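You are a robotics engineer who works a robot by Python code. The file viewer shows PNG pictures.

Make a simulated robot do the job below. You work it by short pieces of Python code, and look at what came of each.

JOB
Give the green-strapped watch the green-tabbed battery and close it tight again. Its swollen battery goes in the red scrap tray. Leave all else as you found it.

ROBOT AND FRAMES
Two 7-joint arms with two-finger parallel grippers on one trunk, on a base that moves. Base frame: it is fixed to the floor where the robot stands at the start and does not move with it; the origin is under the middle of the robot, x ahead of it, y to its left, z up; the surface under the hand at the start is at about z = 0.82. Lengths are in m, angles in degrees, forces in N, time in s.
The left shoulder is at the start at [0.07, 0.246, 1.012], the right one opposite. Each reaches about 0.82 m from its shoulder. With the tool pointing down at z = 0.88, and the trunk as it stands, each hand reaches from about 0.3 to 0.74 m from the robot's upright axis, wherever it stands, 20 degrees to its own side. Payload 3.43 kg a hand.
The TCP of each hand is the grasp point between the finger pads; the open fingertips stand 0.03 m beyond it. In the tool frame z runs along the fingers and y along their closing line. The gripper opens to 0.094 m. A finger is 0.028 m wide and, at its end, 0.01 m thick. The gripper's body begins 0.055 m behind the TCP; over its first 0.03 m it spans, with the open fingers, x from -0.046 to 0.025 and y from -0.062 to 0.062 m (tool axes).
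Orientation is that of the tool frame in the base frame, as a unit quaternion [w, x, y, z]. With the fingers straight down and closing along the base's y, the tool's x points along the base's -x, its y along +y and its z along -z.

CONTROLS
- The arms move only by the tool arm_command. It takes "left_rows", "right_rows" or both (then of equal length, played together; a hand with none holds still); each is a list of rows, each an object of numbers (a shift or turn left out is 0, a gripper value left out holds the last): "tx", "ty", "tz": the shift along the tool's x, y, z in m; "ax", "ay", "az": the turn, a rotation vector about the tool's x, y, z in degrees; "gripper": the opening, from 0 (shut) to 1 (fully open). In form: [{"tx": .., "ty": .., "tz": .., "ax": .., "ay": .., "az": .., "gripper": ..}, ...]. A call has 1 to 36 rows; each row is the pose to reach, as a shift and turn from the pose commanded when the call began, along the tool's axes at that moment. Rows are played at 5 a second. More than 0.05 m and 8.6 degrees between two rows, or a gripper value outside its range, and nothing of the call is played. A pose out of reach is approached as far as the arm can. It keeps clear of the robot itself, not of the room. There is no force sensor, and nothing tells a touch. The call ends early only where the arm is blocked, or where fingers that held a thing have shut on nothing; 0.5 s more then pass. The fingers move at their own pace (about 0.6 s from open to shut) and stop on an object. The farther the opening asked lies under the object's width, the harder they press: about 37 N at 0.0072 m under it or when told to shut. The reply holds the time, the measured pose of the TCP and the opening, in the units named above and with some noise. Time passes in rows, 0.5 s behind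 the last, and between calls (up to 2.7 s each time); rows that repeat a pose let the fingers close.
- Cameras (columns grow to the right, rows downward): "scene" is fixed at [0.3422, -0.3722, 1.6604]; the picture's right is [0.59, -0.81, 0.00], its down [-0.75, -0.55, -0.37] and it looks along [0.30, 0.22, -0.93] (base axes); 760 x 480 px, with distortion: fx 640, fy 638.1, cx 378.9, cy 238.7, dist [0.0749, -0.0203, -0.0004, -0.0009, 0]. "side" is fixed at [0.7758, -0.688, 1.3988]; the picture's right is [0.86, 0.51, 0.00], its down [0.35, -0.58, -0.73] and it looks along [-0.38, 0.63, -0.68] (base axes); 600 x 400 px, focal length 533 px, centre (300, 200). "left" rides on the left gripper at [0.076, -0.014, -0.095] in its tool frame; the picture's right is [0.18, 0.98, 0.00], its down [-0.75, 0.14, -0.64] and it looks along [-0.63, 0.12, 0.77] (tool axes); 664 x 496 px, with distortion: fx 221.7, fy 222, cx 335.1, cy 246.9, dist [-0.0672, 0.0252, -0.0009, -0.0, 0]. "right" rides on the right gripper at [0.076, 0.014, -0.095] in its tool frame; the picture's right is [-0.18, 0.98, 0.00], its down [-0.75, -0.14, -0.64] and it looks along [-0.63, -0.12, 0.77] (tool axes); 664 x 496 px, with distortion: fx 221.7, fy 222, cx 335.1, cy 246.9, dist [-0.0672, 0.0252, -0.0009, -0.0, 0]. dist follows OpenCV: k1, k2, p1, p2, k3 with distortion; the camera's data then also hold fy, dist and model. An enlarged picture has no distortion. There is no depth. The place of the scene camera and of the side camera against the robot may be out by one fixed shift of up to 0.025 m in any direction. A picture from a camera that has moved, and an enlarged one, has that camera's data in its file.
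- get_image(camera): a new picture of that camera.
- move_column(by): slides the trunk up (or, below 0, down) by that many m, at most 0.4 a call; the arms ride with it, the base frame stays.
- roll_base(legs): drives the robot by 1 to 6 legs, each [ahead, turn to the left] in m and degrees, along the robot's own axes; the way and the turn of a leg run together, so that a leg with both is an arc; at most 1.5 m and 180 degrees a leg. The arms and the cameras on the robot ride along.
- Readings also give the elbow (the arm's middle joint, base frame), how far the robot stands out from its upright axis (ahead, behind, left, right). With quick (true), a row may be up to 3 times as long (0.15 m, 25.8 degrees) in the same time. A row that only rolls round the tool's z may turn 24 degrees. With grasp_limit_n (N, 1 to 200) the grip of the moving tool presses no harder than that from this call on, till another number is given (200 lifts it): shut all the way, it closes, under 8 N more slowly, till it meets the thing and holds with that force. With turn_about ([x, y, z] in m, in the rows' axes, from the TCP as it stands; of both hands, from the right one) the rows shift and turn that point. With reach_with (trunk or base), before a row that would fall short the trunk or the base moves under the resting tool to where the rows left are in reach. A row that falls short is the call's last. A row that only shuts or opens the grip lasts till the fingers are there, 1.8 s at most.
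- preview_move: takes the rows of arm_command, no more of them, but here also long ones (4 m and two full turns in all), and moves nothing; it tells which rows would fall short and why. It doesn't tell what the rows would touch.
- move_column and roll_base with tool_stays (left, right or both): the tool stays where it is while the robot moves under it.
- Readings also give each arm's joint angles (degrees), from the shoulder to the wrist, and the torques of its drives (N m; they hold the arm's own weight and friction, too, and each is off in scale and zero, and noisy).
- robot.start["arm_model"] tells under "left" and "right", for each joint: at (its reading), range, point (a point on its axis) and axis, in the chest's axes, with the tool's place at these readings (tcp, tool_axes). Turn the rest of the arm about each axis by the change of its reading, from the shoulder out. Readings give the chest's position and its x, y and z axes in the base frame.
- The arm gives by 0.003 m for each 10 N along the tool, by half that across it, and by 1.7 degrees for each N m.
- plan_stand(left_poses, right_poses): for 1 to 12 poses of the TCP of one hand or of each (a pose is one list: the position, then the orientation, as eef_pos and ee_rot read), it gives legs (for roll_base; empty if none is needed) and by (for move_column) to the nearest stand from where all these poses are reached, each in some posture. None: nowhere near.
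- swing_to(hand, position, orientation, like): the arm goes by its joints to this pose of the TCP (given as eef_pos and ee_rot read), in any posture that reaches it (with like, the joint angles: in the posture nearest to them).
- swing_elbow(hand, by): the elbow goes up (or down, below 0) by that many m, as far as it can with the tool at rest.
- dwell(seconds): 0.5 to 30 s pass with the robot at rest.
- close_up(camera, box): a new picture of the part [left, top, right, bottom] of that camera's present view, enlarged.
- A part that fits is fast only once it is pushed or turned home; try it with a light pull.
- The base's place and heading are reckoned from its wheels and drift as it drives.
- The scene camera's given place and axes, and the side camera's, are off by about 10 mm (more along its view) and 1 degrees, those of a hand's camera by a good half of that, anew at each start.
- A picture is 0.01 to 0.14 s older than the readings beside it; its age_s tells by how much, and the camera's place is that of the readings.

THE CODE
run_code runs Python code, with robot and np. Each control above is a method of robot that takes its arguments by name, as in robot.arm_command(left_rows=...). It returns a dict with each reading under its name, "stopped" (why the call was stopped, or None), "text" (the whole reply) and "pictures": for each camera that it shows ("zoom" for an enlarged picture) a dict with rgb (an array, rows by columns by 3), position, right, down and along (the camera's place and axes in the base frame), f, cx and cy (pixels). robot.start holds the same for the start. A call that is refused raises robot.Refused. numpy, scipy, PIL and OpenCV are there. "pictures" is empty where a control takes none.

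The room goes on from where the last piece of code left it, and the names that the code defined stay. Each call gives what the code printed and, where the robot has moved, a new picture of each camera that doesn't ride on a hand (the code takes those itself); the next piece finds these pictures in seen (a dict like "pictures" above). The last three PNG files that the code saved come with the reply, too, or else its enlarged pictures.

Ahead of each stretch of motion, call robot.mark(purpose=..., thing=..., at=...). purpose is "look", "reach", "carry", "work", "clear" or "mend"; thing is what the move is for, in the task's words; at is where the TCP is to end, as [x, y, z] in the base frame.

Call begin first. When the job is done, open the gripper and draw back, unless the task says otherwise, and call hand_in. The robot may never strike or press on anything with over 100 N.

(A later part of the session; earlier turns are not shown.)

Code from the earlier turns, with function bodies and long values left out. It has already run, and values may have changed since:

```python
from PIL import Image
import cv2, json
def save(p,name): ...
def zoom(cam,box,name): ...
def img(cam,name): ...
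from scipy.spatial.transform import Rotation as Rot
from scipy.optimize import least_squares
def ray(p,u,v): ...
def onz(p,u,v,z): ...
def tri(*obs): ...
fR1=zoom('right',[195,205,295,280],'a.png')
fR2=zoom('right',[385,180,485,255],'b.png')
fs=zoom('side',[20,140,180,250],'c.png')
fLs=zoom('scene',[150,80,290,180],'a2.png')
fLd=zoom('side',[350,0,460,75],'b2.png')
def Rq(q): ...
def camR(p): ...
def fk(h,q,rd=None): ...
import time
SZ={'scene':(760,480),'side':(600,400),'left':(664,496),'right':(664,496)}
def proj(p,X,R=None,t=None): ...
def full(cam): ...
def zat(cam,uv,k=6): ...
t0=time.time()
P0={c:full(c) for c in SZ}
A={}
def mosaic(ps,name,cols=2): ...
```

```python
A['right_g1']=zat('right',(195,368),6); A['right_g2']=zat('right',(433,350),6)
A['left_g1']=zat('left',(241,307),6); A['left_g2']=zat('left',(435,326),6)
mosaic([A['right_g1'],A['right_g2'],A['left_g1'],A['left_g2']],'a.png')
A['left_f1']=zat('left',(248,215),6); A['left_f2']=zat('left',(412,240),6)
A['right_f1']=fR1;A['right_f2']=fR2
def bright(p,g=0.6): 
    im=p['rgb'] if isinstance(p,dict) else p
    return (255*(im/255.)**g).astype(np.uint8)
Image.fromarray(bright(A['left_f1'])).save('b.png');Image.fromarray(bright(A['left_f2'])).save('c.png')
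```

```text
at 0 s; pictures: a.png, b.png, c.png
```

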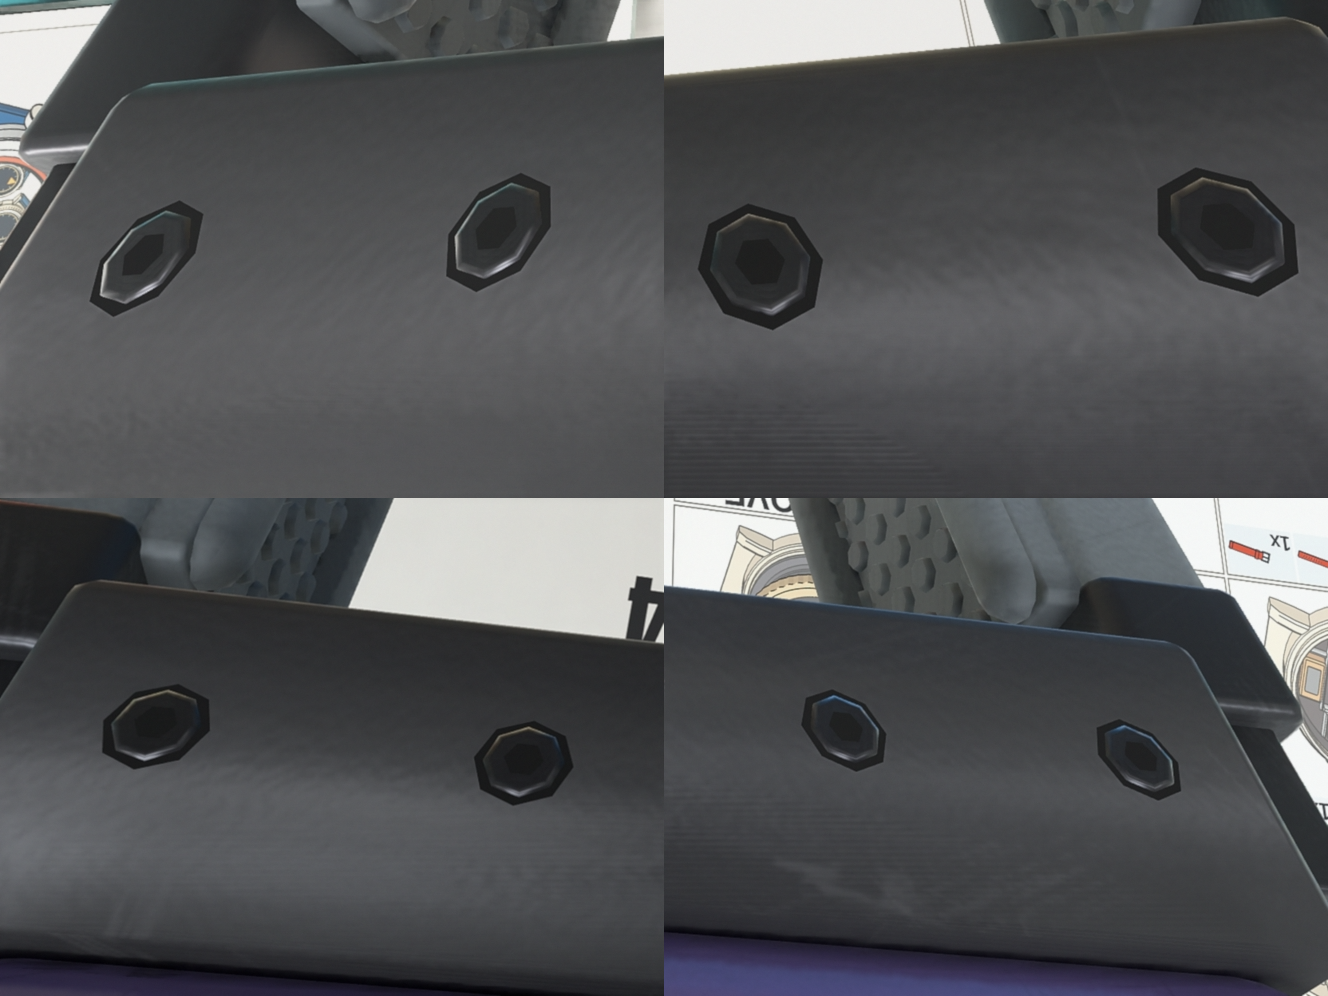

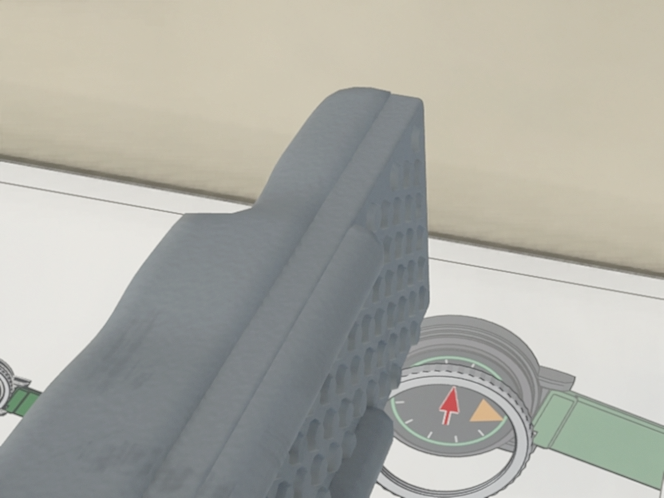

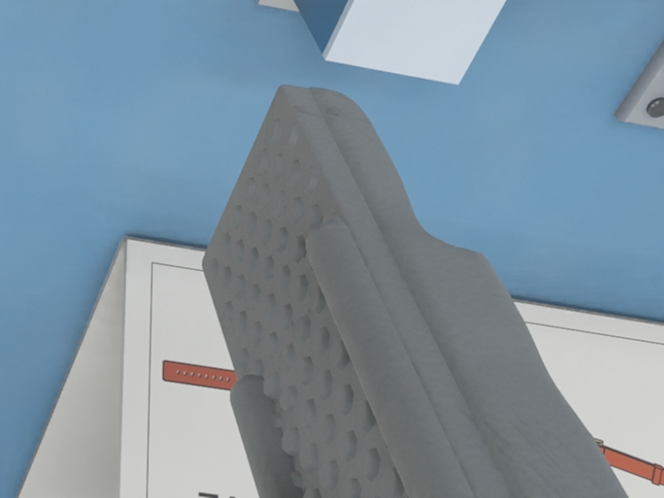

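```python
A['side_rf1']=zat('side',(75,255),6);A['side_rf2']=zat('side',(125,185),6)
A['scene_lf']=fLs;A['side_lf']=fLd
Image.fromarray(bright(A['side_rf1'],0.8)).save('a2.png');Image.fromarray(bright(A['side_rf2'],0.7)).save('b2.png')
A['scene_rf']=zat('scene',(410,450),6);save(A['scene_rf'],'c2.png')
```

```text
at 0 s; pictures: a2.png, b2.png, c2.png
```

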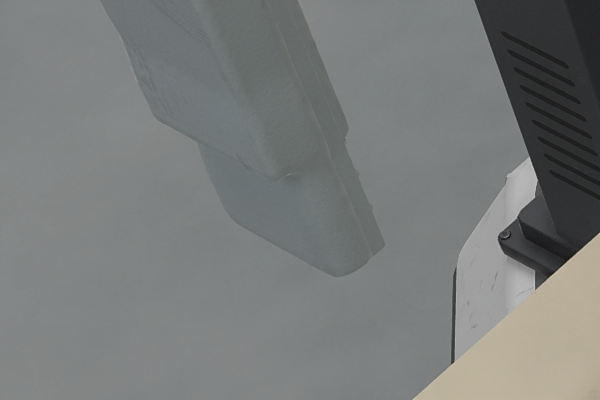

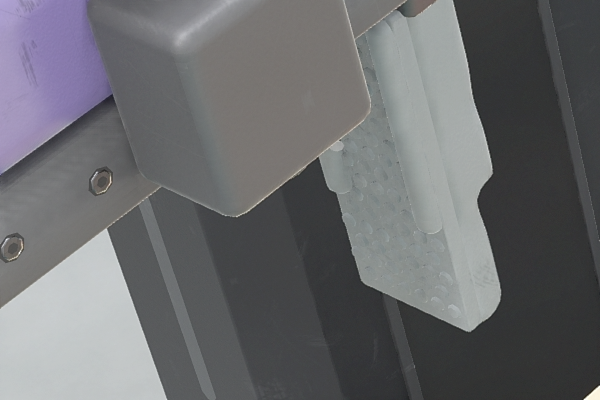

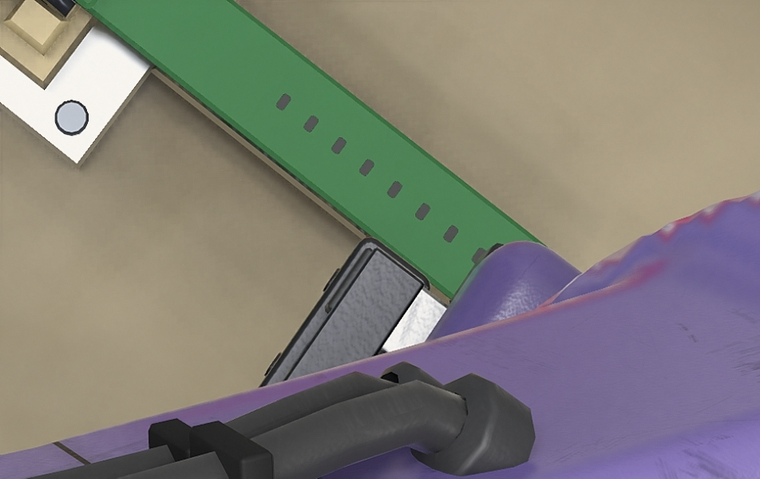

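```python
def blob(p,u,v,r=26,mode='dark',show=None):
    im=p['rgb'].astype(float);H,W=im.shape[:2]
    x0,y0=max(0,int(u-r)),max(0,int(v-r));w=im[y0:int(v+r)+1,x0:int(u+r)+1]
    w=cv2.resize(w,None,fx=4,fy=4,interpolation=cv2.INTER_CUBIC)
    if mode=='dark':
        g=w.mean(2);b=np.concatenate([g[0],g[-1],g[:,0],g[:,-1]]);lo=np.percentile(g,2)
        m=g<lo+0.5*(min(np.percentile(b,30),200)-lo)
    elif mode=='orange': 
        g=w[...,0]-w[...,2];m=g>0.5*np.percentile(g,99.5)
    elif mode=='green':
        g=w[...,1]-w[...,0];m=g>0.5*np.percentile(g,99.5)
    cs,_=cv2.findContours(m.astype(np.uint8),cv2.RETR_EXTERNAL,cv2.CHAIN_APPROX_NONE)
    c0=((u-x0)*4,(v-y0)*4)
    cs=[cv2.convexHull(c) for c in cs if len(c)>30]
    c=max(cs,key=lambda c:cv2.pointPolygonTest(c,c0,True))
    M=cv2.moments(c)
    return (x0+(M['m10']/M['m00']+.5)/4-.5,y0+(M['m01']/M['m00']+.5)/4-.5)
# frames: one per robot standstill
FR={}
def addframe(name,rd):
    f={}
    for h in ('left','right'):
        T=fk(h,rd[h+'_joint angles'],rd);U,_,V=np.linalg.svd(T[:3,:3]);Rf=U@V
        f[h]=dict(R=Rot.from_matrix([Rf,Rq(rd[h+'_ee_rot'])]).mean().as_matrix(),t=(T[:3,3]+np.array(rd[h+'_eef_pos']))/2,gap=rd[h+'_finger_gap'],tfk=T[:3,3],tr=np.array(rd[h+'_eef_pos']))
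    FR[name]=f
addframe('0',robot.start)
OBS=[]
def ob(fr,cam,p,name,u,v,s=1.0,mode=None,r=26):
    if mode:
        u2,v2=blob(p,u,v,r,mode)
        if np.hypot(u2-u,v2-v)>3: print('far',fr,cam,name,(u,v),(round(u2,1),round(v2,1)))
        else: u,v=u2,v2
    OBS.append(dict(fr=fr,cam=cam,name=name,x=(u-p['cx'])/p['f'],y=(v-p['cy'])/p['f'],s=s/p['f'],f=p['f']))
for cam,key,l in [
 ('scene','scene_w',dict(HFL=(323,54),HFR=(571,247),HNL=(185,227),HNR=(435,428))),
 ('side','side_w',dict(HNR=(116,262),HFR=(304,356),HFL=(494,145))),
 ('right','right_w',dict(HNR=(119,153),HNL=(547,83),HFR=(80,402))),
 ('left','left_w',dict(HFL=(380,131))),
 ('scene','scene_b',dict(BL=(284,77),BR=(569,286))),
 ('side','side_b',dict(BL=(437,113),BR=(290,319))),
 ('right','right_b',dict(BR=(110,323))),
 ('left','left_b',dict(BL=(500,362),BR=(172,296)))]:
    for n,(u,v) in l.items(): ob('0',cam,A[key],n,u,v,1,'dark')
for cam,u,v in [('scene',344,193),('side',324,87),('right',429,311)]: ob('0',cam,A[cam+'_w'],'tri0',u,v,1,'orange',40)
for cam,u,v in [('scene',421,314),('side',219,189),('right',276,259),('left',223,202)]: ob('0',cam,A[cam+'_b'],'tab0',u,v,1,'green',34)
for cam,u,v in [('scene',295,163),('side',346,105),('right',454,262),('left',425,288)]: ob('0',cam,A[cam+'_b'],'ped',u,v,1.5)
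ob('0','scene',A['scene_w'],'hole1',618,414,1.5);ob('0','side',A['side_w'],'hole1',106,341,1.5);ob('0','right',fR2,'hole1',217,45,1.5)
# tool features: name = (hand, kind, sx, sy)
ob('0','right',fR1,('right','tip',1,-1),376,79,2.5);ob('0','right',fR1,('right','tip',-1,-1),483,290,2.5)
ob('0','right',fR2,('right','tip',1,1),147,82,2.5);ob('0','right',fR2,('right','tip',-1,1),139,340,3.5)
ob('0','left',A['left_f1'],('left','tip',1,-1),423,98,2.5);ob('0','left',A['left_f1'],('left','tip',-1,-1),430,304,3.5)
ob('0','left',A['left_f2'],('left','tip',1,1),280,84,2.5);ob('0','left',A['left_f2'],('left','tip',-1,1),201,261,2.5)
ob('0','side',A['side_rf1'],('right','tip',-1,-1),386,245,2.5)
ob('0','side',A['side_rf2'],('right','tip',-1,1),471,333,2.5);ob('0','side',A['side_rf2'],('right','tip',1,1),361,282,2.5)
ob('0','side',fLd,('left','tip',-1,1),406,163,2.5);ob('0','side',fLd,('left','tip',1,1),309,141,2.5)
ob('0','scene',fLs,('left','tip',1,1),163,178,3)
for n,(u,v),k in [(('right','s2',1,-1),(146,258),'right_g1'),(('right','s1',1,-1),(498.5,232),'right_g1'),(('right','s1',1,1),(760.5-664,266.5),'right_g2'),(('right','s2',1,1),(1228-664,232),'right_g2'),
   (('left','s2',1,-1),(156,726.5-498),'left_g1'),(('left','s1',1,-1),(523.5,763-498),'left_g1'),(('left','s1',1,1),(844-664,730.5-498),'left_g2'),(('left','s2',1,1),(1139-664,759.5-498),'left_g2')]:
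    ob('0',n[0],A[k],n,u,v,2)
ob('0','side',A['side_rf2'],('right','s1',-1,-1),100,181,1.5);ob('0','side',A['side_rf2'],('right','s2',-1,-1),12,248,1.5)
ob('0','side',fs,('right','s2',-1,1),438,27,1.5)
ob('0','scene',fLs,('left','s1',1,-1),256,139,1.5);ob('0','scene',fLs,('left','s2',1,-1),324,186,1.5);ob('0','scene',fLs,('left','s1',1,1),94,26,1.5)
def ortho(M): U,_,V=np.linalg.svd(np.array(M,float));return U@V
NOM={'scene':(camR(P0['scene']),P0['scene']['position']),'side':(camR(P0['side']),P0['side']['position']),
 'left':(ortho(np.array([[0.1843,0.9829,0],[-0.7535,0.1418,-0.6418],[-0.631,0.1175,0.7668]]).T),np.array([0.076,-0.014,-0.095])),
 'right':(ortho(np.array([[-0.1843,0.9829,0],[-0.7535,-0.1418,-0.6418],[-0.631,-0.1175,0.7668]]).T),np.array([0.076,0.014,-0.095]))}
CAMS=list(NOM)
G0=np.array([0.014,0.0005,0.03, 0.025,0.025,0.04,-0.062]);GS=np.array([0.0007,0.001,0.0003,0.002,0.01,0.01,0.01])
def toolpt(n,g,gap):
    _,k,sx,sy=n
    if k=='tip': return np.array([sx*g[0],sy*(gap/2+g[1]),g[2]])
    return np.array([sx*g[3],sy*(g[4] if k=='s1' else g[5]),g[6]])
SOL={}
LEVEL=[['HFL','HFR','HNL','HNR'],['BL','BR']]
def solve(verbose=True):
    names=sorted({o['name'] for o in OBS if isinstance(o['name'],str)})
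    fh=sorted({(o['fr'],o['cam']) for o in OBS if o['cam'] in('left','right')}|{(o['fr'],o['name'][0]) for o in OBS if not isinstance(o['name'],str)})
    def unpack(x):
        C={c:(NOM[c][0]@Rot.from_rotvec(x[6*i:6*i+3]).as_matrix(),NOM[c][1]+x[6*i+3:6*i+6]) for i,c in enumerate(CAMS)}
        g=G0+x[24:31];k=31
        Pt={n:x[k+3*i:k+3*i+3] for i,n in enumerate(names)};k+=3*len(names)
        Hn={a:(Rot.from_rotvec(x[k+6*i:k+6*i+3]).as_matrix()@FR[a[0]][a[1]]['R'],FR[a[0]][a[1]]['t']+x[k+6*i+3:k+6*i+6]) for i,a in enumerate(fh)}
        return C,g,Pt,Hn,k
    def res(x):
        C,g,Pt,Hn,k=unpack(x);r=[]
        for o in OBS:
            R,t=C[o['cam']]
            if o['cam'] in('left','right'):
                Rh,th=Hn[(o['fr'],o['cam'])];R,t=Rh@R,th+Rh@t
            n=o['name']
            if isinstance(n,str):X=Pt[n]
            else:
                Rh,th=Hn[(o['fr'],n[0])];X=th+Rh@toolpt(n,g,FR[o['fr']][n[0]]['gap'])
            c=R.T@(X-t);r+=[(c[0]/c[2]-o['x'])/o['s'],(c[1]/c[2]-o['y'])/o['s']]
        for i,c in enumerate(CAMS):
            r+=list(x[6*i:6*i+3]/np.radians(1.0 if i<2 else 0.7))+list(x[6*i+3:6*i+6]/(0.015 if i<2 else 0.008))
        r+=list(x[24:31]/GS)
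        for i in range(len(fh)): r+=list(x[k+6*i:k+6*i+3]/np.radians(0.12))+list(x[k+6*i+3:k+6*i+6]/0.0005)
        for L in LEVEL:
            zs=np.array([Pt[n][2] for n in L if n in Pt]);r+=list((zs-zs.mean())/0.00015)
        return np.array(r)
    x0=np.concatenate([SOL.get('x31',np.zeros(31))]+[SOL.get('P',{}).get(n,np.array([0.48,-0.22,0.83])) for n in names]+[np.zeros(6*len(fh))])
    s=least_squares(res,x0,x_scale=0.001,loss='linear' if 'P' not in SOL else 'soft_l1',f_scale=2.0)
    C,g,Pt,Hn,k=unpack(s.x);SOL.update(C=C,g=g,P=Pt,H=Hn,x31=s.x[:31])
    sd=np.sqrt(np.diag(np.linalg.pinv(s.jac.T@s.jac)))
    r=res(s.x)
    if verbose:
        print('rms',np.sqrt(np.mean(r[:2*len(OBS)]**2)),'g',g)
        for i,c in enumerate(CAMS):print(c,np.degrees(s.x[6*i:6*i+3]).round(2),(s.x[6*i+3:6*i+6]*1e3).round(1),'sd',np.degrees(sd[6*i:6*i+3]).round(2),(sd[6*i+3:6*i+6]*1e3).round(1))
        for i,n in enumerate(names):print(n,Pt[n],(sd[31+3*i:34+3*i]*1e3).round(2))
        for i,a in enumerate(fh):print(a,np.degrees(s.x[k+6*i:k+6*i+3]).round(2),(s.x[k+6*i+3:k+6*i+6]*1e3).round(2))
    for i,o in enumerate(OBS):
        if np.hypot(*r[2*i:2*i+2])>2.5:print('  res',o['fr'],o['cam'],o['name'],(r[2*i:2*i+2]*o['s']*o['f']).round(1))
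solve()
z=zoom('side',[0,40,200,270],'a.png')
```

```text
rms 0.38022546913604516 g [ 0.0138  0.0007  0.03    0.0244  0.0216  0.0393 -0.0642]
scene [-0.31  0.77 -0.8 ] [ 5.2 -1.2 -5. ] sd [0.14 0.16 0.09] [2.  2.1 1.3]
side [-0.13  0.16  0.03] [ -6.6   4.6 -16.2] sd [0.13 0.17 0.1 ] [2.4 1.2 1.7]
left [-0.    0.03  0.33] [ 6.6  0.4 -6.5] sd [0.15 0.11 0.08] [0.5 0.2 0.5]
right [-0.57  0.02 -0.36] [1.5 3.6 8.7] sd [0.15 0.08 0.07] [0.5 0.2 0.5]
BL [ 0.5884 -0.0852  0.825 ] [0.7  0.71 0.9 ]
BR [ 0.5869 -0.1713  0.825 ] [0.67 0.61 0.88]
HFL [ 0.4646 -0.2372  0.8248] [0.62 0.55 0.79]
HFR [ 0.4632 -0.3153  0.8249] [0.62 0.52 0.78]
HNL [ 0.4106 -0.2362  0.8248] [0.61 0.59 0.79]
HNR [ 0.4092 -0.3144  0.8248] [0.61 0.52 0.78]
hole1 [ 0.4357 -0.3485  0.8474] [0.6  0.53 0.79]
ped [ 0.5701 -0.1039  0.8342] [0.68 0.68 0.92]
tab0 [ 0.5574 -0.1518  0.8378] [0.64 0.6  0.84]
tri0 [ 0.437  -0.2663  0.8562] [0.56 0.5  0.74]
('0', 'left') [0.02 0.06 0.  ] [-0.18  0.11 -0.06]
('0', 'right') [ 0.03 -0.05 -0.1 ] [ 0.18 -0.11  0.09]
  res 0 right ('right', 'tip', -1, 1) [ 0.1 -9.7]
at 0 s; pictures: a.png
```

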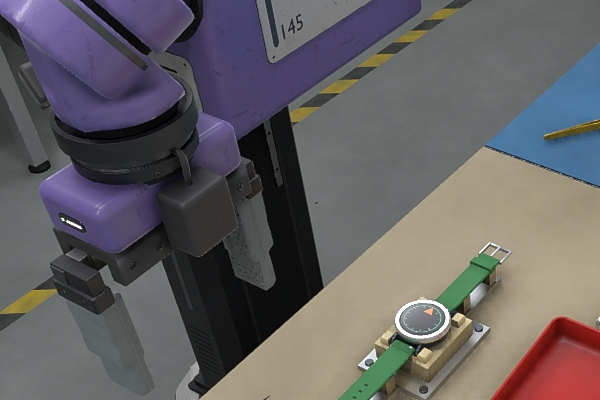

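```python
def cal(p,cam,fr=None):
    R,t=SOL['C'][cam]
    if cam in('left','right'):
        Rh,th=SOL['H'].get((fr,cam),(FR[fr][cam]['R'],FR[fr][cam]['t']));R,t=Rh@R,th+Rh@t
    q=dict(p);q.update(position=t,right=R[:,0],down=R[:,1],along=R[:,2]);return q
def circ(c,r,z,n=180):
    a=np.linspace(0,2*np.pi,n);return np.stack([c[0]+r*np.cos(a),c[1]+r*np.sin(a),np.full(n,z)],1)
COL=[(255,0,0),(0,255,255),(255,255,0),(255,0,255),(0,128,255),(0,255,0),(255,128,0)]
def overlay(p,curves,crop=None,k=2,g=1.0,dots=False):
    im=bright(p,g);x0,y0=0,0
    if crop is not None: x0,y0,x1,y1=[int(c) for c in crop];x0=max(x0,0);y0=max(y0,0);im=im[y0:y1,x0:x1]
    im=cv2.resize(im,None,fx=k,fy=k,interpolation=cv2.INTER_CUBIC)
    for i,c in enumerate(curves):
        uv=(proj(p,c)-[x0,y0]+.5)*k-.5
        if dots or len(uv)==1:
            for q in uv: cv2.circle(im,tuple(int(a) for a in np.round(q*16)),16 if len(uv)>1 else 40,COL[i%7],-1,cv2.LINE_AA,4)
        else: cv2.polylines(im,[np.round(uv*16).astype(np.int32)],False,COL[i%7],1,cv2.LINE_AA,4)
    return im
cs,cd,cr=cal(A['scene_w'],'scene'),cal(A['side_w'],'side'),cal(A['right_w'],'right','0')
from scipy.ndimage import map_coordinates
def samp(im,uv): return map_coordinates(im,[uv[...,1],uv[...,0]],order=1,mode='nearest')
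def ringpts(p,c,r,z,w=0.001):
    im=p['rgb'].astype(float);g=im[...,1]-0.5*(im[...,0]+im[...,2]);out=[]
    for a in np.linspace(0,2*np.pi,72,endpoint=False):
        rr=np.linspace(r-w,r+w,41);X=np.stack([c[0]+rr*np.cos(a),c[1]+rr*np.sin(a),np.full(41,z)],1);uv=proj(p,X);s=samp(g,uv)
        if s.max()<25 or s.argmax()<4 or s.argmax()>36:continue
        s=np.clip(s-0.4*s.max(),0,None);out.append((uv*s[:,None]).sum(0)/s.sum())
    return np.array(out)
def fitring(ps,c,r,z):
    for it in range(2):
        pts=[ringpts(p,c,r,z) for p in ps]
        rays=[(p['position'],np.array([ray(p,*q)[1] for q in P])) for p,P in zip(ps,pts)]
        def f(x): return np.concatenate([np.hypot(*((o+d*((x[2]-o[2])/d[:,2])[:,None])[:,:2]-x[:2]).T)-x[3] for o,d in rays])
        s=least_squares(f,[c[0],c[1],z,r],x_scale=1e-3,loss='soft_l1',f_scale=1e-4);c=s.x[:2];z=s.x[2];r=s.x[3]
    return s.x,np.std(s.fun),[len(p) for p in pts]
x,e,n=fitring([cs,cd,cr],(0.4369,-0.2758),0.0155,0.8562);print(x*1e3,e,n)
WC=x[:2]
print('pin',tri((cs,472,267),(cd,259,211),(cr,212,351)))
print('post FR top',tri((cs,498,218),(cd,308,235)))
print('block corner FR',tri((cs,544,222),(cd,319,285),(cr,147,427)))
print('lug FR tip', tri((cs,493,250),(cd,281,228),(cr,190,378)))
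cv=[circ(WC,0.0225,0.8555,90),circ(WC,0.0235,0.8545,90),circ(WC,0.0235,0.8500,90),circ(WC,0.019,0.8555,90)]
Image.fromarray(overlay(cd,cv,(170,20,440,260),4,dots=True)).save('a.png')
Image.fromarray(overlay(cr,cv,(170,150,550,440),3,dots=True)).save('b.png')
Image.fromarray(overlay(cs,cv,(240,90,520,350),4,dots=True)).save('c.png')
```

```text
[ 436.8441 -275.8843  856.2451   14.7153] 5.657717801539896e-05 [72, 72, 72]
pin (array([ 0.4424, -0.3007,  0.8485]), [0.0003, 0.0002, 0.0001])
post FR top (array([ 0.4552, -0.2989,  0.846 ]), [0.0004, 0.0004])
block corner FR (array([ 0.4624, -0.3071,  0.8408]), [0.0006, 0.0005, 0.0001])
lug FR tip (array([ 0.4489, -0.3022,  0.8469]), [0.0003, 0.0009, 0.0008])
at 0 s; pictures: a.png, b.png, c.png
```

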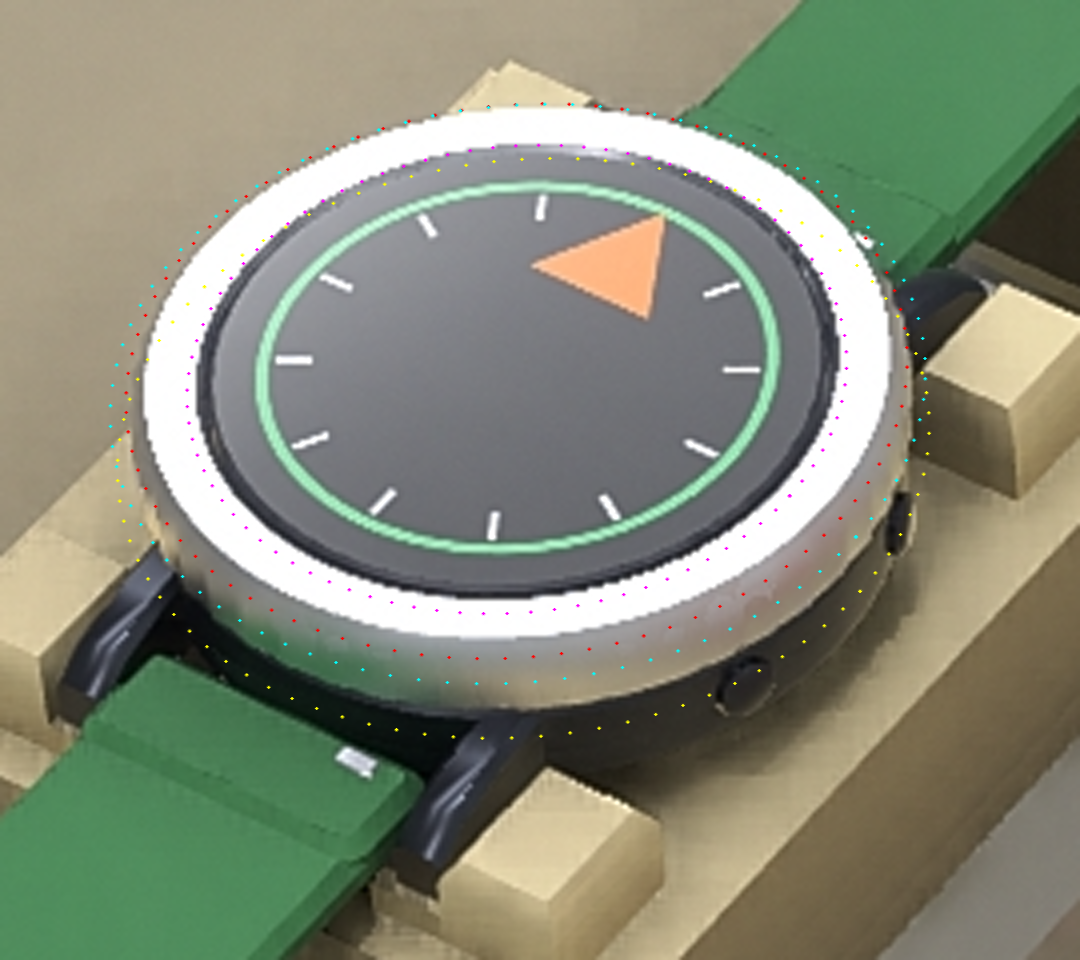

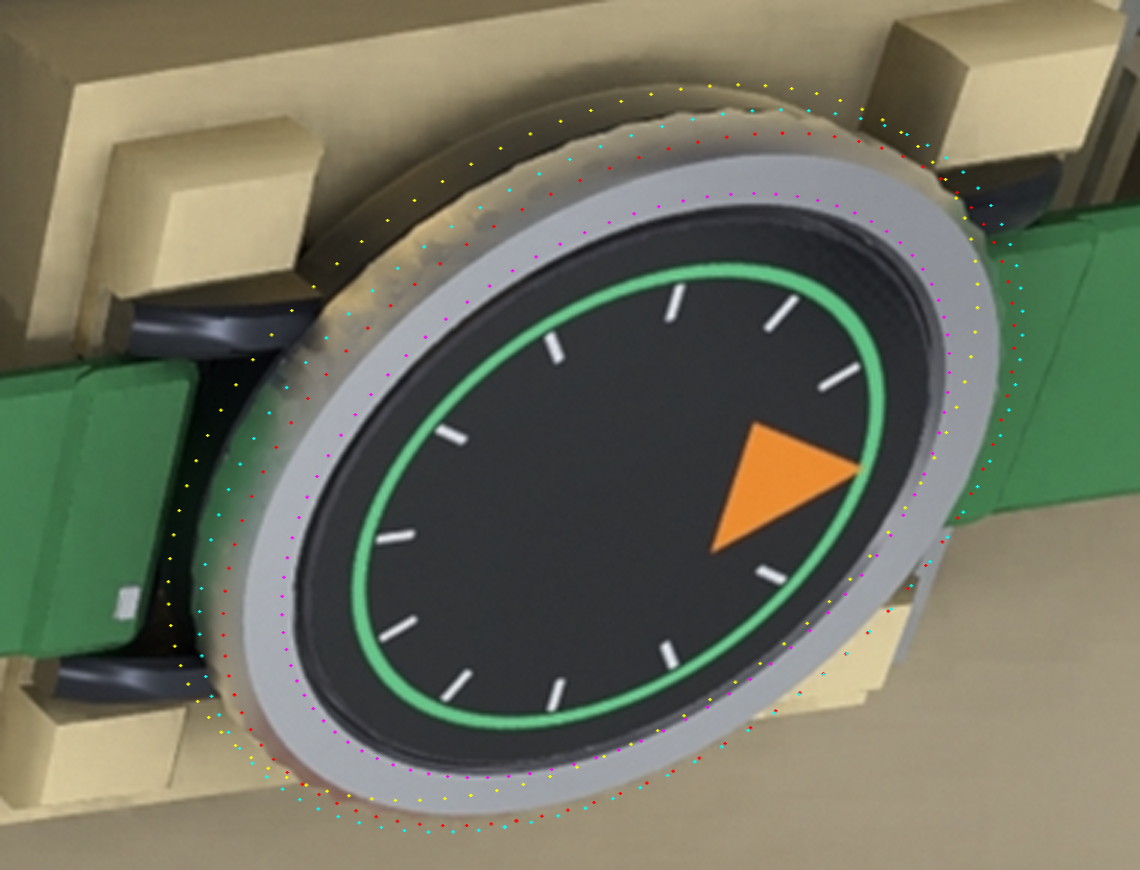

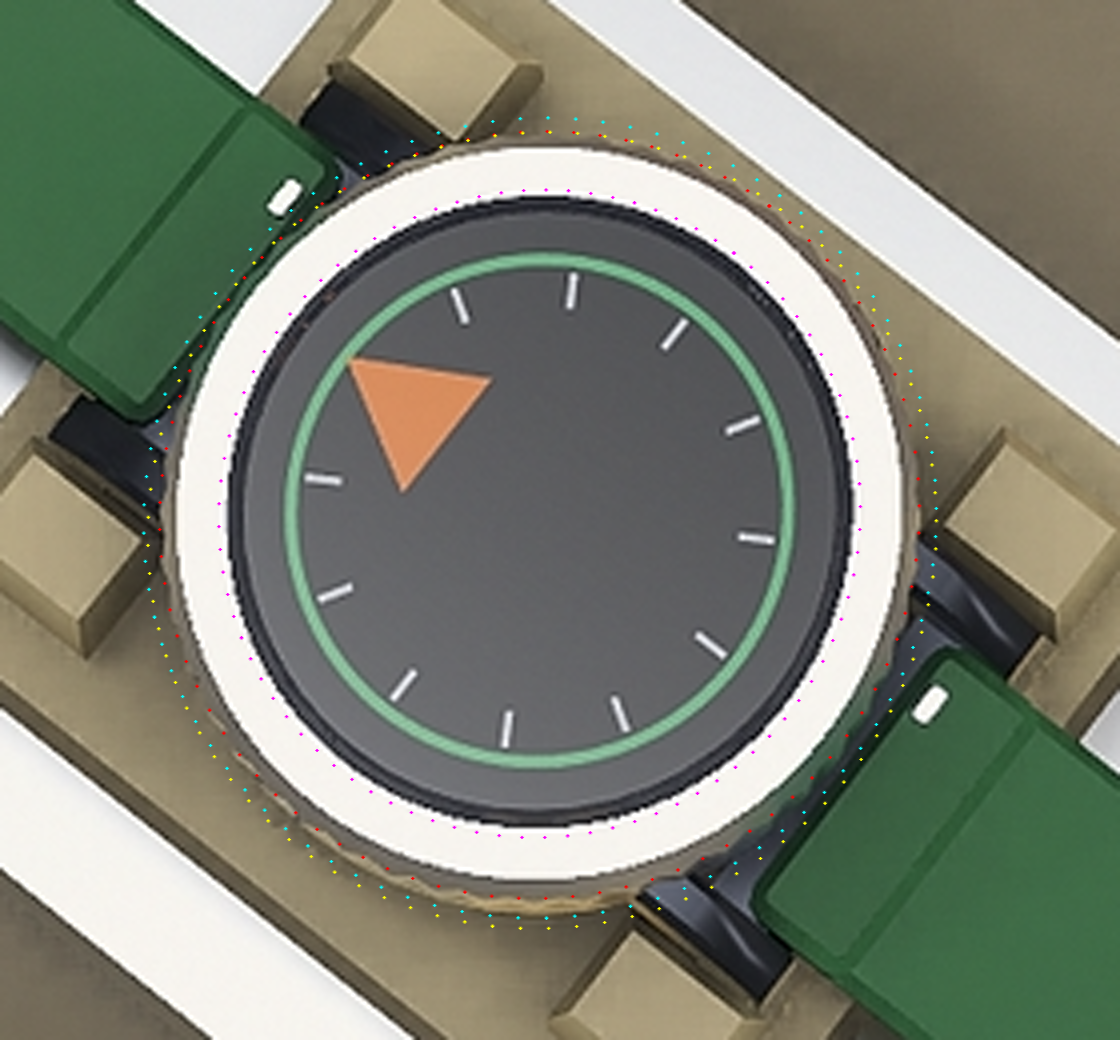

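```python
RD=np.diag([-1.,1,-1])
def Rz(a): return Rot.from_euler('z',a,degrees=True).as_matrix()
def Ry(a): return Rot.from_euler('y',a,degrees=True).as_matrix()
def Rx(a): return Rot.from_euler('x',a,degrees=True).as_matrix()
def down(yaw): return Rz(yaw)@RD
CMD={h:dict(t=FR['0'][h]['t'].copy(),R=RD.copy(),g=1.0) for h in('left','right')}
LAST={'r':robot.start}
def ease(n,a=0.3):
    # trapezoid speed profile, n steps
    s=np.linspace(0,1,400);v=np.minimum(1,np.minimum(s,1-s)/a+0.02);c=np.cumsum(v);c=(c-c[0])/(c[-1]-c[0])
    return np.interp(np.arange(1,n+1)/n,s,c)
def bez(pts,s):
    P=[np.array(p,float) for p in pts]
    while len(P)>1:P=[(1-s)*a+s*b for a,b in zip(P[:-1],P[1:])]
    return P[0]
def seg(a,t,R=None,n=6,g=None,via=(),rv=None,acc=0.3):
    # a: (t,R,g) start. returns list of (t,R,g)
    t0,R0_,g0=a
    if rv is None: rv=np.zeros(3) if R is None else Rot.from_matrix(R@R0_.T).as_rotvec()
    return [(bez([t0,*via,t],s),Rot.from_rotvec(rv*s).as_matrix()@R0_,g0 if g is None else g0+(g-g0)*s) for s in ease(n,acc)]
def cur(h): return (CMD[h]['t'].copy(),CMD[h]['R'].copy(),CMD[h]['g'])
def rows(h,path):
    t0,R0_,g0=cur(h);out=[];gl=g0
    for t,R,g in path:
        d=R0_.T@(t-t0);a=np.degrees(Rot.from_matrix(R0_.T@R).as_rotvec())
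        r=dict(tx=float(d[0]),ty=float(d[1]),tz=float(d[2]),ax=float(a[0]),ay=float(a[1]),az=float(a[2]))
        if abs(g-gl)>1e-9:r['gripper']=float(np.clip(g,0,1));gl=g
        out.append(r)
    return out
def yawof(R): return np.degrees(np.arctan2(-R[0,1],R[1,1]))
def report(r,name,hs):
    LAST['r']=r;LAST['fr']=name;addframe(name,r)
    print('frame',name,'clock',r['clock'],'stopped',r['stopped'])
    for h in hs:
        f=FR[name][h]
        print(h,'cmd',CMD[h]['t'],'read',f['tr'],'fk',f['tfk'],'rot err',np.degrees(Rot.from_matrix(f['R']@CMD[h]['R'].T).as_rotvec()).round(2),'yaw',round(yawof(f['R']),1),'gap',f['gap'])
        print('  q',r[h+'_joint angles'],'tau',r[h+'_joint torques'],'chest z',r['chest position'][2])
def go(name,left=None,right=None,**kw):
    a={}
    for h,p in(('left',left),('right',right)):
        if p is not None:a[h+'_rows']=rows(h,p)
    r=robot.arm_command(**a,**kw)
    hs=[]
    for h,p in(('left',left),('right',right)):
        if p is not None:
            CMD[h].update(t=np.array(p[-1][0]),R=p[-1][1],g=p[-1][2]);hs.append(h)
    report(r,name,hs)
    if r['stopped']:print(r['text'])
    return r
def prev(left=None,right=None):
    a={h+'_rows':rows(h,p) for h,p in(('left',left),('right',right)) if p is not None}
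    r=robot.preview_move(**a);print(r['text']);return r
hov=np.array([WC[0],WC[1],0.897])
path=seg(cur('right'),hov,down(-120),n=20,g=0.062/0.094,via=[[WC[0],WC[1],0.97]],acc=0.25)
pr=prev(right=path)
```

```text
every row is in reach
at 0 s; pictures: scene, side
```

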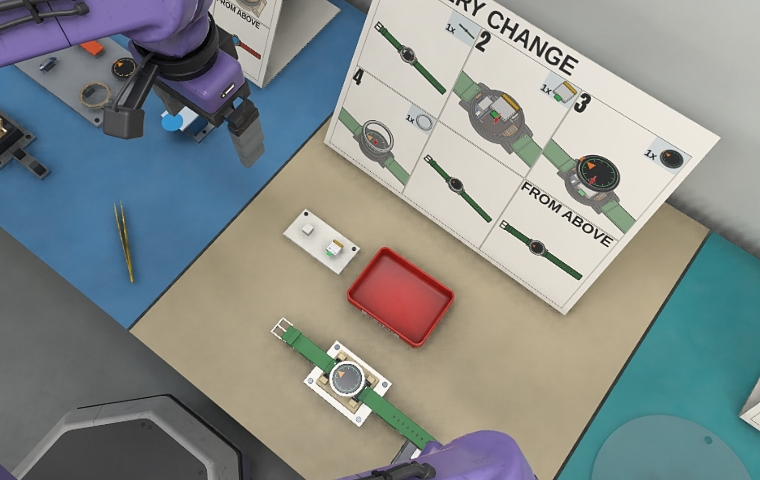

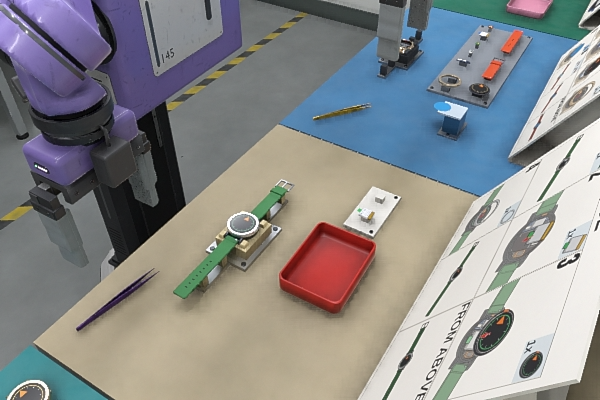

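```python
robot.mark(purpose='reach',thing='bezel of the green-strapped watch',at=[float(WC[0]),float(WC[1]),0.881])
r=go('1',right=path)
def zw(cam,X,k=6,fr=None):
    fr=fr or LAST['fr']
    uv=proj(cal(P0[cam],cam,fr),np.array(X))[0]
    return cal(zat(cam,uv,k),cam,fr)
W3=np.array([WC[0],WC[1],0.853])
p1=zw('right',W3,3);p2=zw('side',W3+[0,0,0.005],6)
save(p1,'a.png');save(p2,'b.png');save(full('right'),'c.png')
```

```text
frame 1 clock 4.7 stopped None
right cmd [ 0.4368 -0.2759  0.897 ] read [ 0.4363 -0.277   0.8983] fk [ 0.4372 -0.2756  0.8976] rot err [-0.07  0.13 -0.01] yaw -120.0 gap 0.0638
  q [164.3, -13.0, -11.5, 117.5, 35.9, -59.7, 115.3] tau [10.47, 0.88, -1.81, -6.05, -0.06, 0.11, 0.07] chest z 1.0116
at 5 s; pictures: scene, side, a.png, b.png, c.png
```

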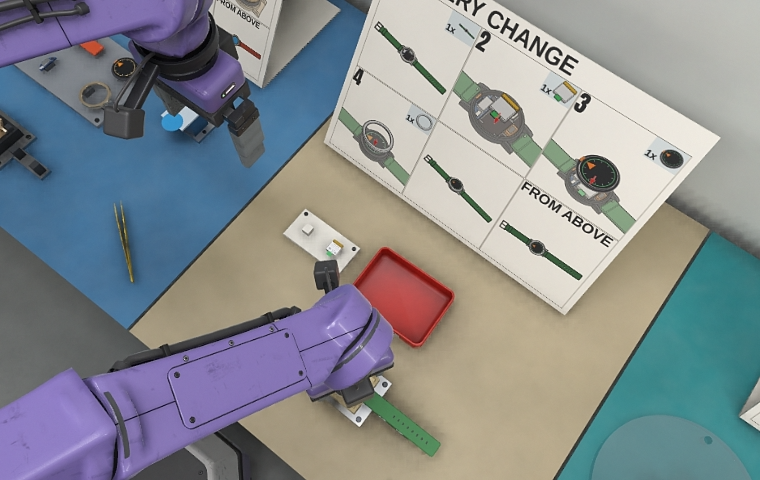

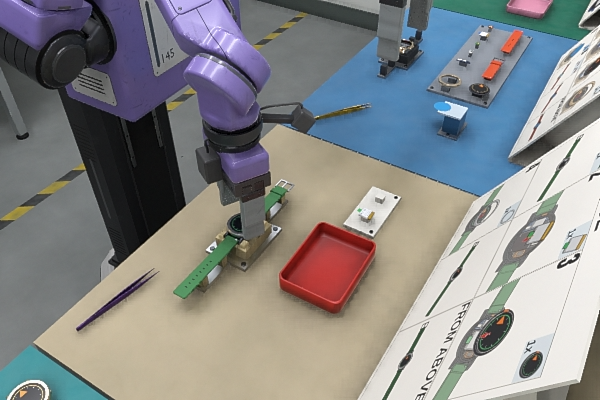

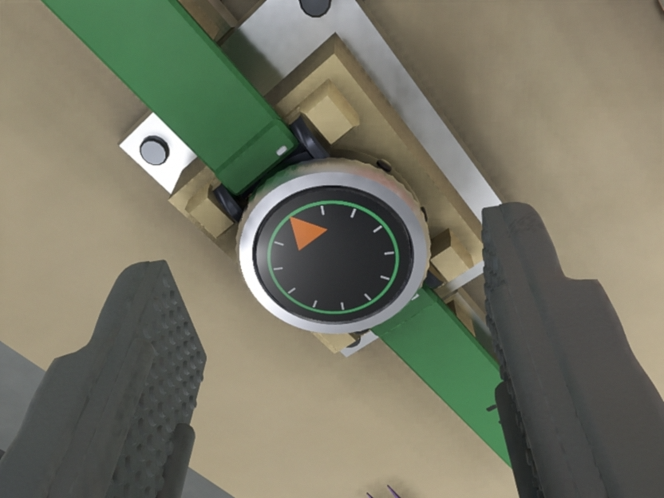

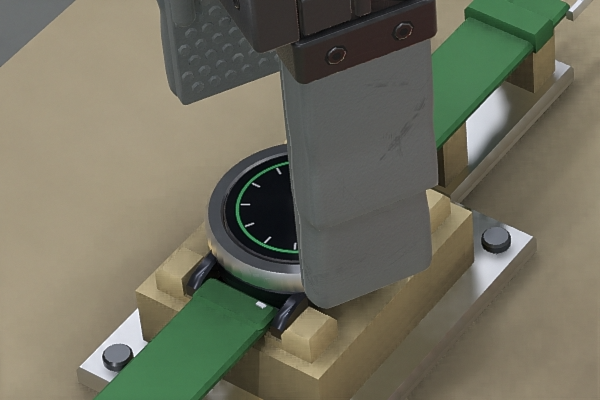

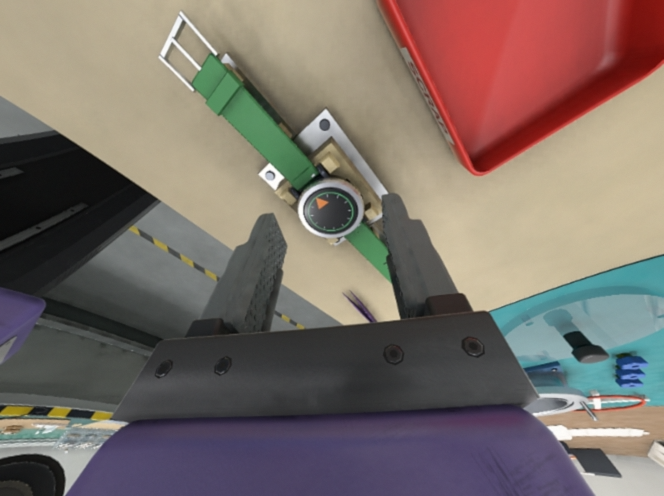

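```python
def addframe(name,rd):
    f={}
    for h in ('left','right'):
        T=fk(h,rd[h+'_joint angles'],rd);U,_,V=np.linalg.svd(T[:3,:3]);Rf=U@V
        f[h]=dict(R=Rot.from_matrix([Rf,Rq(rd[h+'_ee_rot'])]).mean([0.7,0.3]).as_matrix(),t=0.75*T[:3,3]+0.25*np.array(rd[h+'_eef_pos']),gap=rd[h+'_finger_gap'],tfk=T[:3,3],tr=np.array(rd[h+'_eef_pos']))
    FR[name]=f
addframe('0',robot.start);addframe('1',r)
def ringc(p,c,r,z):
    for it in range(2):
        P=ringpts(p,c,r,z,0.002 if it==0 else 0.001);X=np.array([onz(p,*q,z) for q in P])
        s=least_squares(lambda x:np.hypot(*(X[:,:2]-x[:2]).T)-x[2],[c[0],c[1],r],x_scale=1e-3,loss='soft_l1',f_scale=1e-4);c=s.x[:2];r=s.x[2]
    return proj(p,[c[0],c[1],z])[0],s.x,len(P)
for cam,p in(('scene',cs),('side',cd),('right',cr)):
    uv,x,n=ringc(p,WC,0.0147,0.8562);ob('0',cam,p,'ring0',*uv,0.7)
pw=zw('right',W3,4.5);uv,x,n=ringc(pw,WC,0.0147,0.8562);print(x*1e3,n);ob('1','right',pw,'ring0',*uv,1)
def autoob(fr,cam,name,k=5,mode='dark',rad=0.005,s=1.2):
    X=SOL['P'][name];p=zw(cam,X,k,fr);uv=proj(p,X)[0];rr=rad*p['f']/((X-p['position'])@p['along'])
    u,v=blob(p,*uv,rr*1.2,mode);u,v=blob(p,u,v,rr,mode);print(fr,cam,name,'off px',np.round([u-uv[0],v-uv[1]],1));ob(fr,cam,p,name,u,v,s);return p
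autoob('1','right','HNL');autoob('1','right','HFL');autoob('1','right','tri0',mode='orange',rad=0.007)
ob('1','right',p1,('right','tip',1,-1),165,259.5,2);ob('1','right',p1,('right','tip',-1,-1),207.5,357,2);ob('1','right',p1,('right','tip',1,1),482,208,2)
ob('1','side',p2,('right','tip',-1,-1),184,105,2)
OBS[:]=[o for o in OBS if not(o['fr']=='0' and o['cam']=='right' and o['name']==('right','tip',-1,1))]
solve()
print(SOL['H'][('1','right')][1]-SOL['P']['ring0'])
```

```text
[ 437.0639 -275.723    14.7431] 72
1 right HNL off px [-0.3 -0.7]
1 right HFL off px [ 0.7 -0.7]
1 right tri0 off px [ 0.4 -2. ]
rms 0.2521627347975104 g [ 0.0137  0.0008  0.03    0.0244  0.0216  0.0394 -0.0644]
scene [-0.33  0.84 -0.81] [ 4.8 -0.1 -4.6] sd [0.13 0.14 0.08] [1.8 1.9 1.2]
side [-0.16  0.16  0.03] [ -6.6   4.9 -15.7] sd [0.12 0.16 0.09] [2.3 1.2 1.5]
left [0.02 0.03 0.32] [ 6.6  0.4 -6.8] sd [0.14 0.11 0.08] [0.5 0.2 0.5]
right [-0.61 -0.01 -0.31] [1.5 3.7 8.5] sd [0.14 0.08 0.07] [0.4 0.2 0.5]
BL [ 0.5885 -0.0852  0.8251] [0.54 0.58 0.78]
BR [ 0.587  -0.1713  0.8251] [0.5  0.49 0.77]
HFL [ 0.4647 -0.2372  0.825 ] [0.41 0.4  0.64]
HFR [ 0.4633 -0.3152  0.825 ] [0.44 0.4  0.63]
HNL [ 0.4106 -0.2362  0.825 ] [0.43 0.41 0.62]
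HNR [ 0.4092 -0.3143  0.825 ] [0.44 0.4  0.63]
hole1 [ 0.4358 -0.3484  0.8475] [0.45 0.42 0.68]
ped [ 0.5702 -0.1039  0.8343] [0.53 0.56 0.81]
ring0 [ 0.4369 -0.2758  0.8563] [0.38 0.36 0.56]
tab0 [ 0.5575 -0.1518  0.8379] [0.47 0.47 0.72]
tri0 [ 0.4371 -0.2662  0.8563] [0.39 0.37 0.57]
('0', 'left') [0.   0.03 0.01] [-0.    0.03  0.  ]
('0', 'right') [ 0.01 -0.01 -0.03] [ 0.04 -0.07  0.04]
('1', 'right') [ 0.   -0.01  0.  ] [-0.03  0.03 -0.02]
[ 0.     -0.0001  0.0414]
at 5 s; pictures: 068_zoom.png, 069_zoom.png, 070_zoom.png
```

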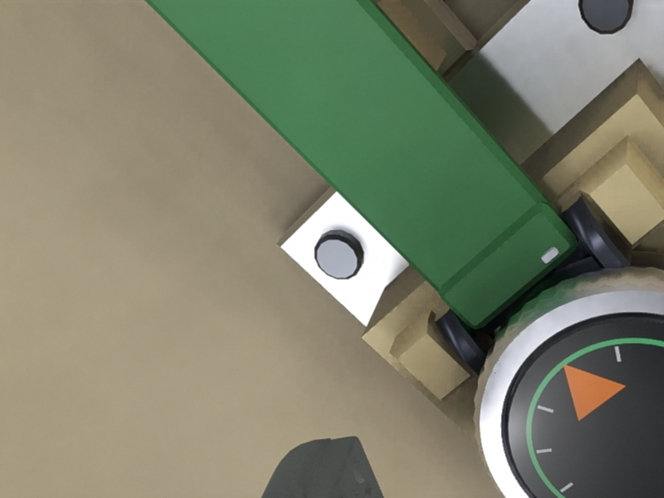

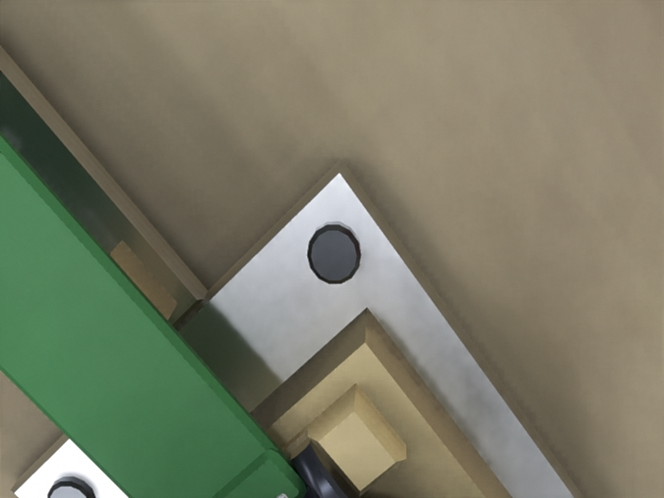

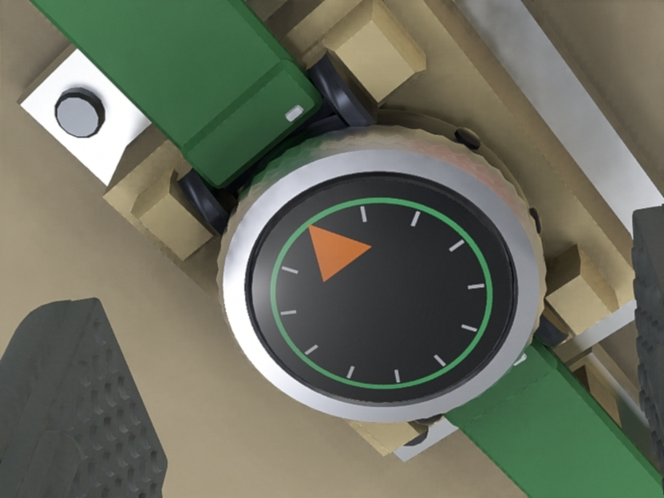

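```python
WC=SOL['P']['ring0'][:2].copy();ZD=SOL['P']['ring0'][2]
tb=np.array([hov[0],hov[1],0.8804])
path=seg(cur('right'),tb,n=4,g=0.052/0.094)
path+=[(tb,path[-1][1],0.0)]
r=go('2',right=path,grasp_limit_n=40)
def handX(p,h,fr):  # camera placed in the tool frame
    R,t=SOL['C'][h];q=dict(p);q.update(position=t,right=R[:,0],down=R[:,1],along=R[:,2]);return q
def ringpose(p,c=None,z=None,r=0.01472):
    c=WC if c is None else c;z=ZD if z is None else z
    uv,x,n=ringc(p,c,r,z);X=np.array([x[0],x[1],z]);o=p['position'];return o+(X-o)*r/x[2],n
B={}
B['2']=zw('right',W3,4);B['2s']=zw('side',W3,6)
print(ringpose(B['2']),FR['2']['right']['t']-ringpose(B['2'])[0])
save(B['2'],'a.png');save(B['2s'],'b.png')
```

```text
frame 2 clock 6.7 stopped None
right cmd [ 0.4368 -0.2759  0.8804] read [ 0.4363 -0.2763  0.8801] fk [ 0.4365 -0.2752  0.8812] rot err [-0.03  0.15 -0.  ] yaw -120.0 gap 0.0439
  q [162.4, -12.7, -11.2, 118.3, 35.7, -56.5, 113.8] tau [10.78, 0.88, -2.01, -5.93, -0.04, 0.05, 0.11] chest z 1.0116
(array([ 0.4364, -0.2751,  0.8561]), 72) [ 0.     -0.0003  0.0248]
at 7 s; pictures: scene, side, a.png, b.png
```

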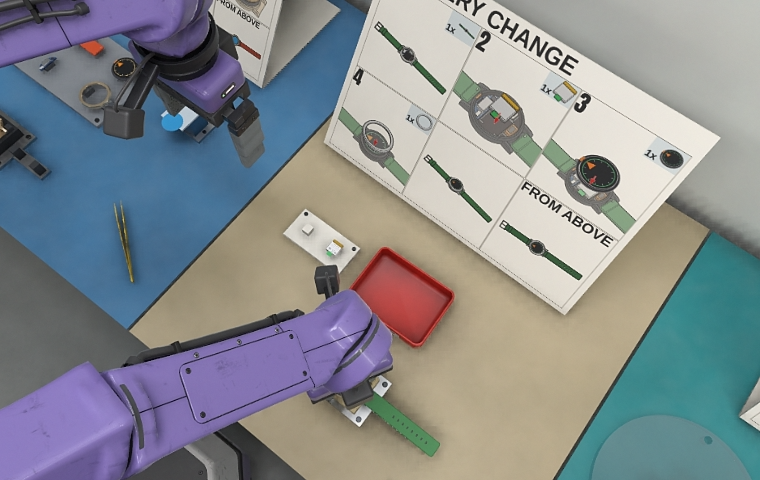

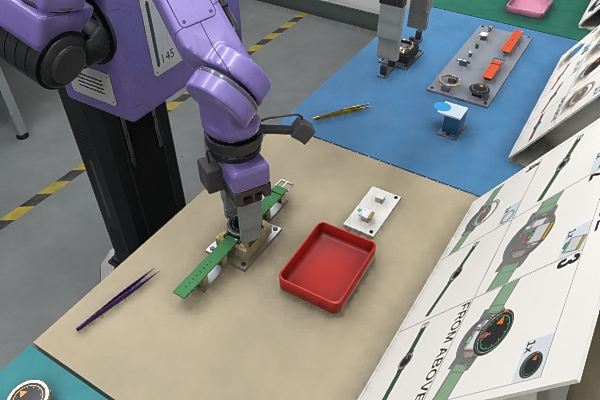

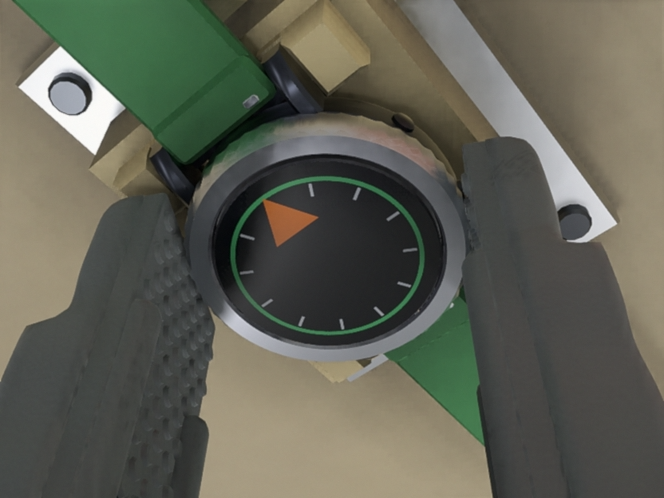

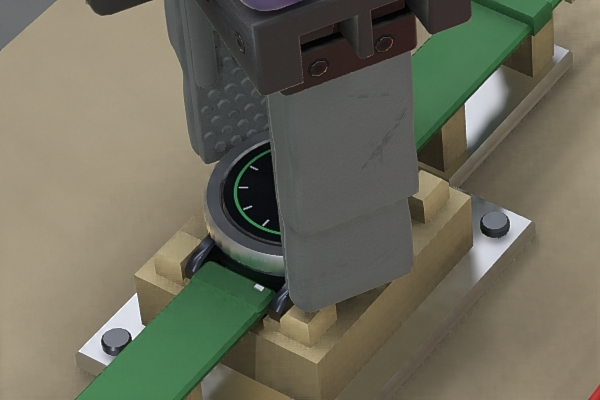

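```python
robot.mark(purpose='work',thing='unscrew the bezel of the watch',at=[float(WC[0]),float(WC[1]),0.882])
def turn(h,deg,dz=0,n=None,dxy=(0,0),acc=0.3):
    n=n or max(3,int(abs(deg)/10)+1)
    return seg(cur(h),CMD[h]['t']+[dxy[0],dxy[1],dz],n=n,rv=np.array([0,0,np.radians(deg)]),acc=acc)
r=go('3',right=turn('right',90,0.0003,n=10))
def look(k,h='right',kk=4):
    B[k]=zw(h,W3,kk);B[k+'s']=zw('side',W3,6)
    try:
        X,n=ringpose(B[k]);f=FR[k][h];print('ring',X,n,'in tool',(f['R'].T@(X-f['t'])*1e3).round(2))
    except Exception as e:print(e)
    save(B[k],'a.png');save(B[k+'s'],'b.png')
look('3')
```

```text
frame 3 clock 9.2 stopped None
right cmd [ 0.4368 -0.2759  0.8807] read [ 0.4387 -0.2761  0.881 ] fk [ 0.4375 -0.2752  0.8814] rot err [-0.25 -0.06 -0.08] yaw -30.1 gap 0.0436
  q [164.7, 8.4, -1.0, 118.3, 3.3, -54.3, 48.9] tau [10.64, -0.87, 1.84, -4.64, 0.0, -0.2, -0.02] chest z 1.0116
ring [ 0.437  -0.2752  0.8564] 72 in tool [ 0.9  -0.16 24.87]
at 9 s; pictures: scene, side, a.png, b.png
```

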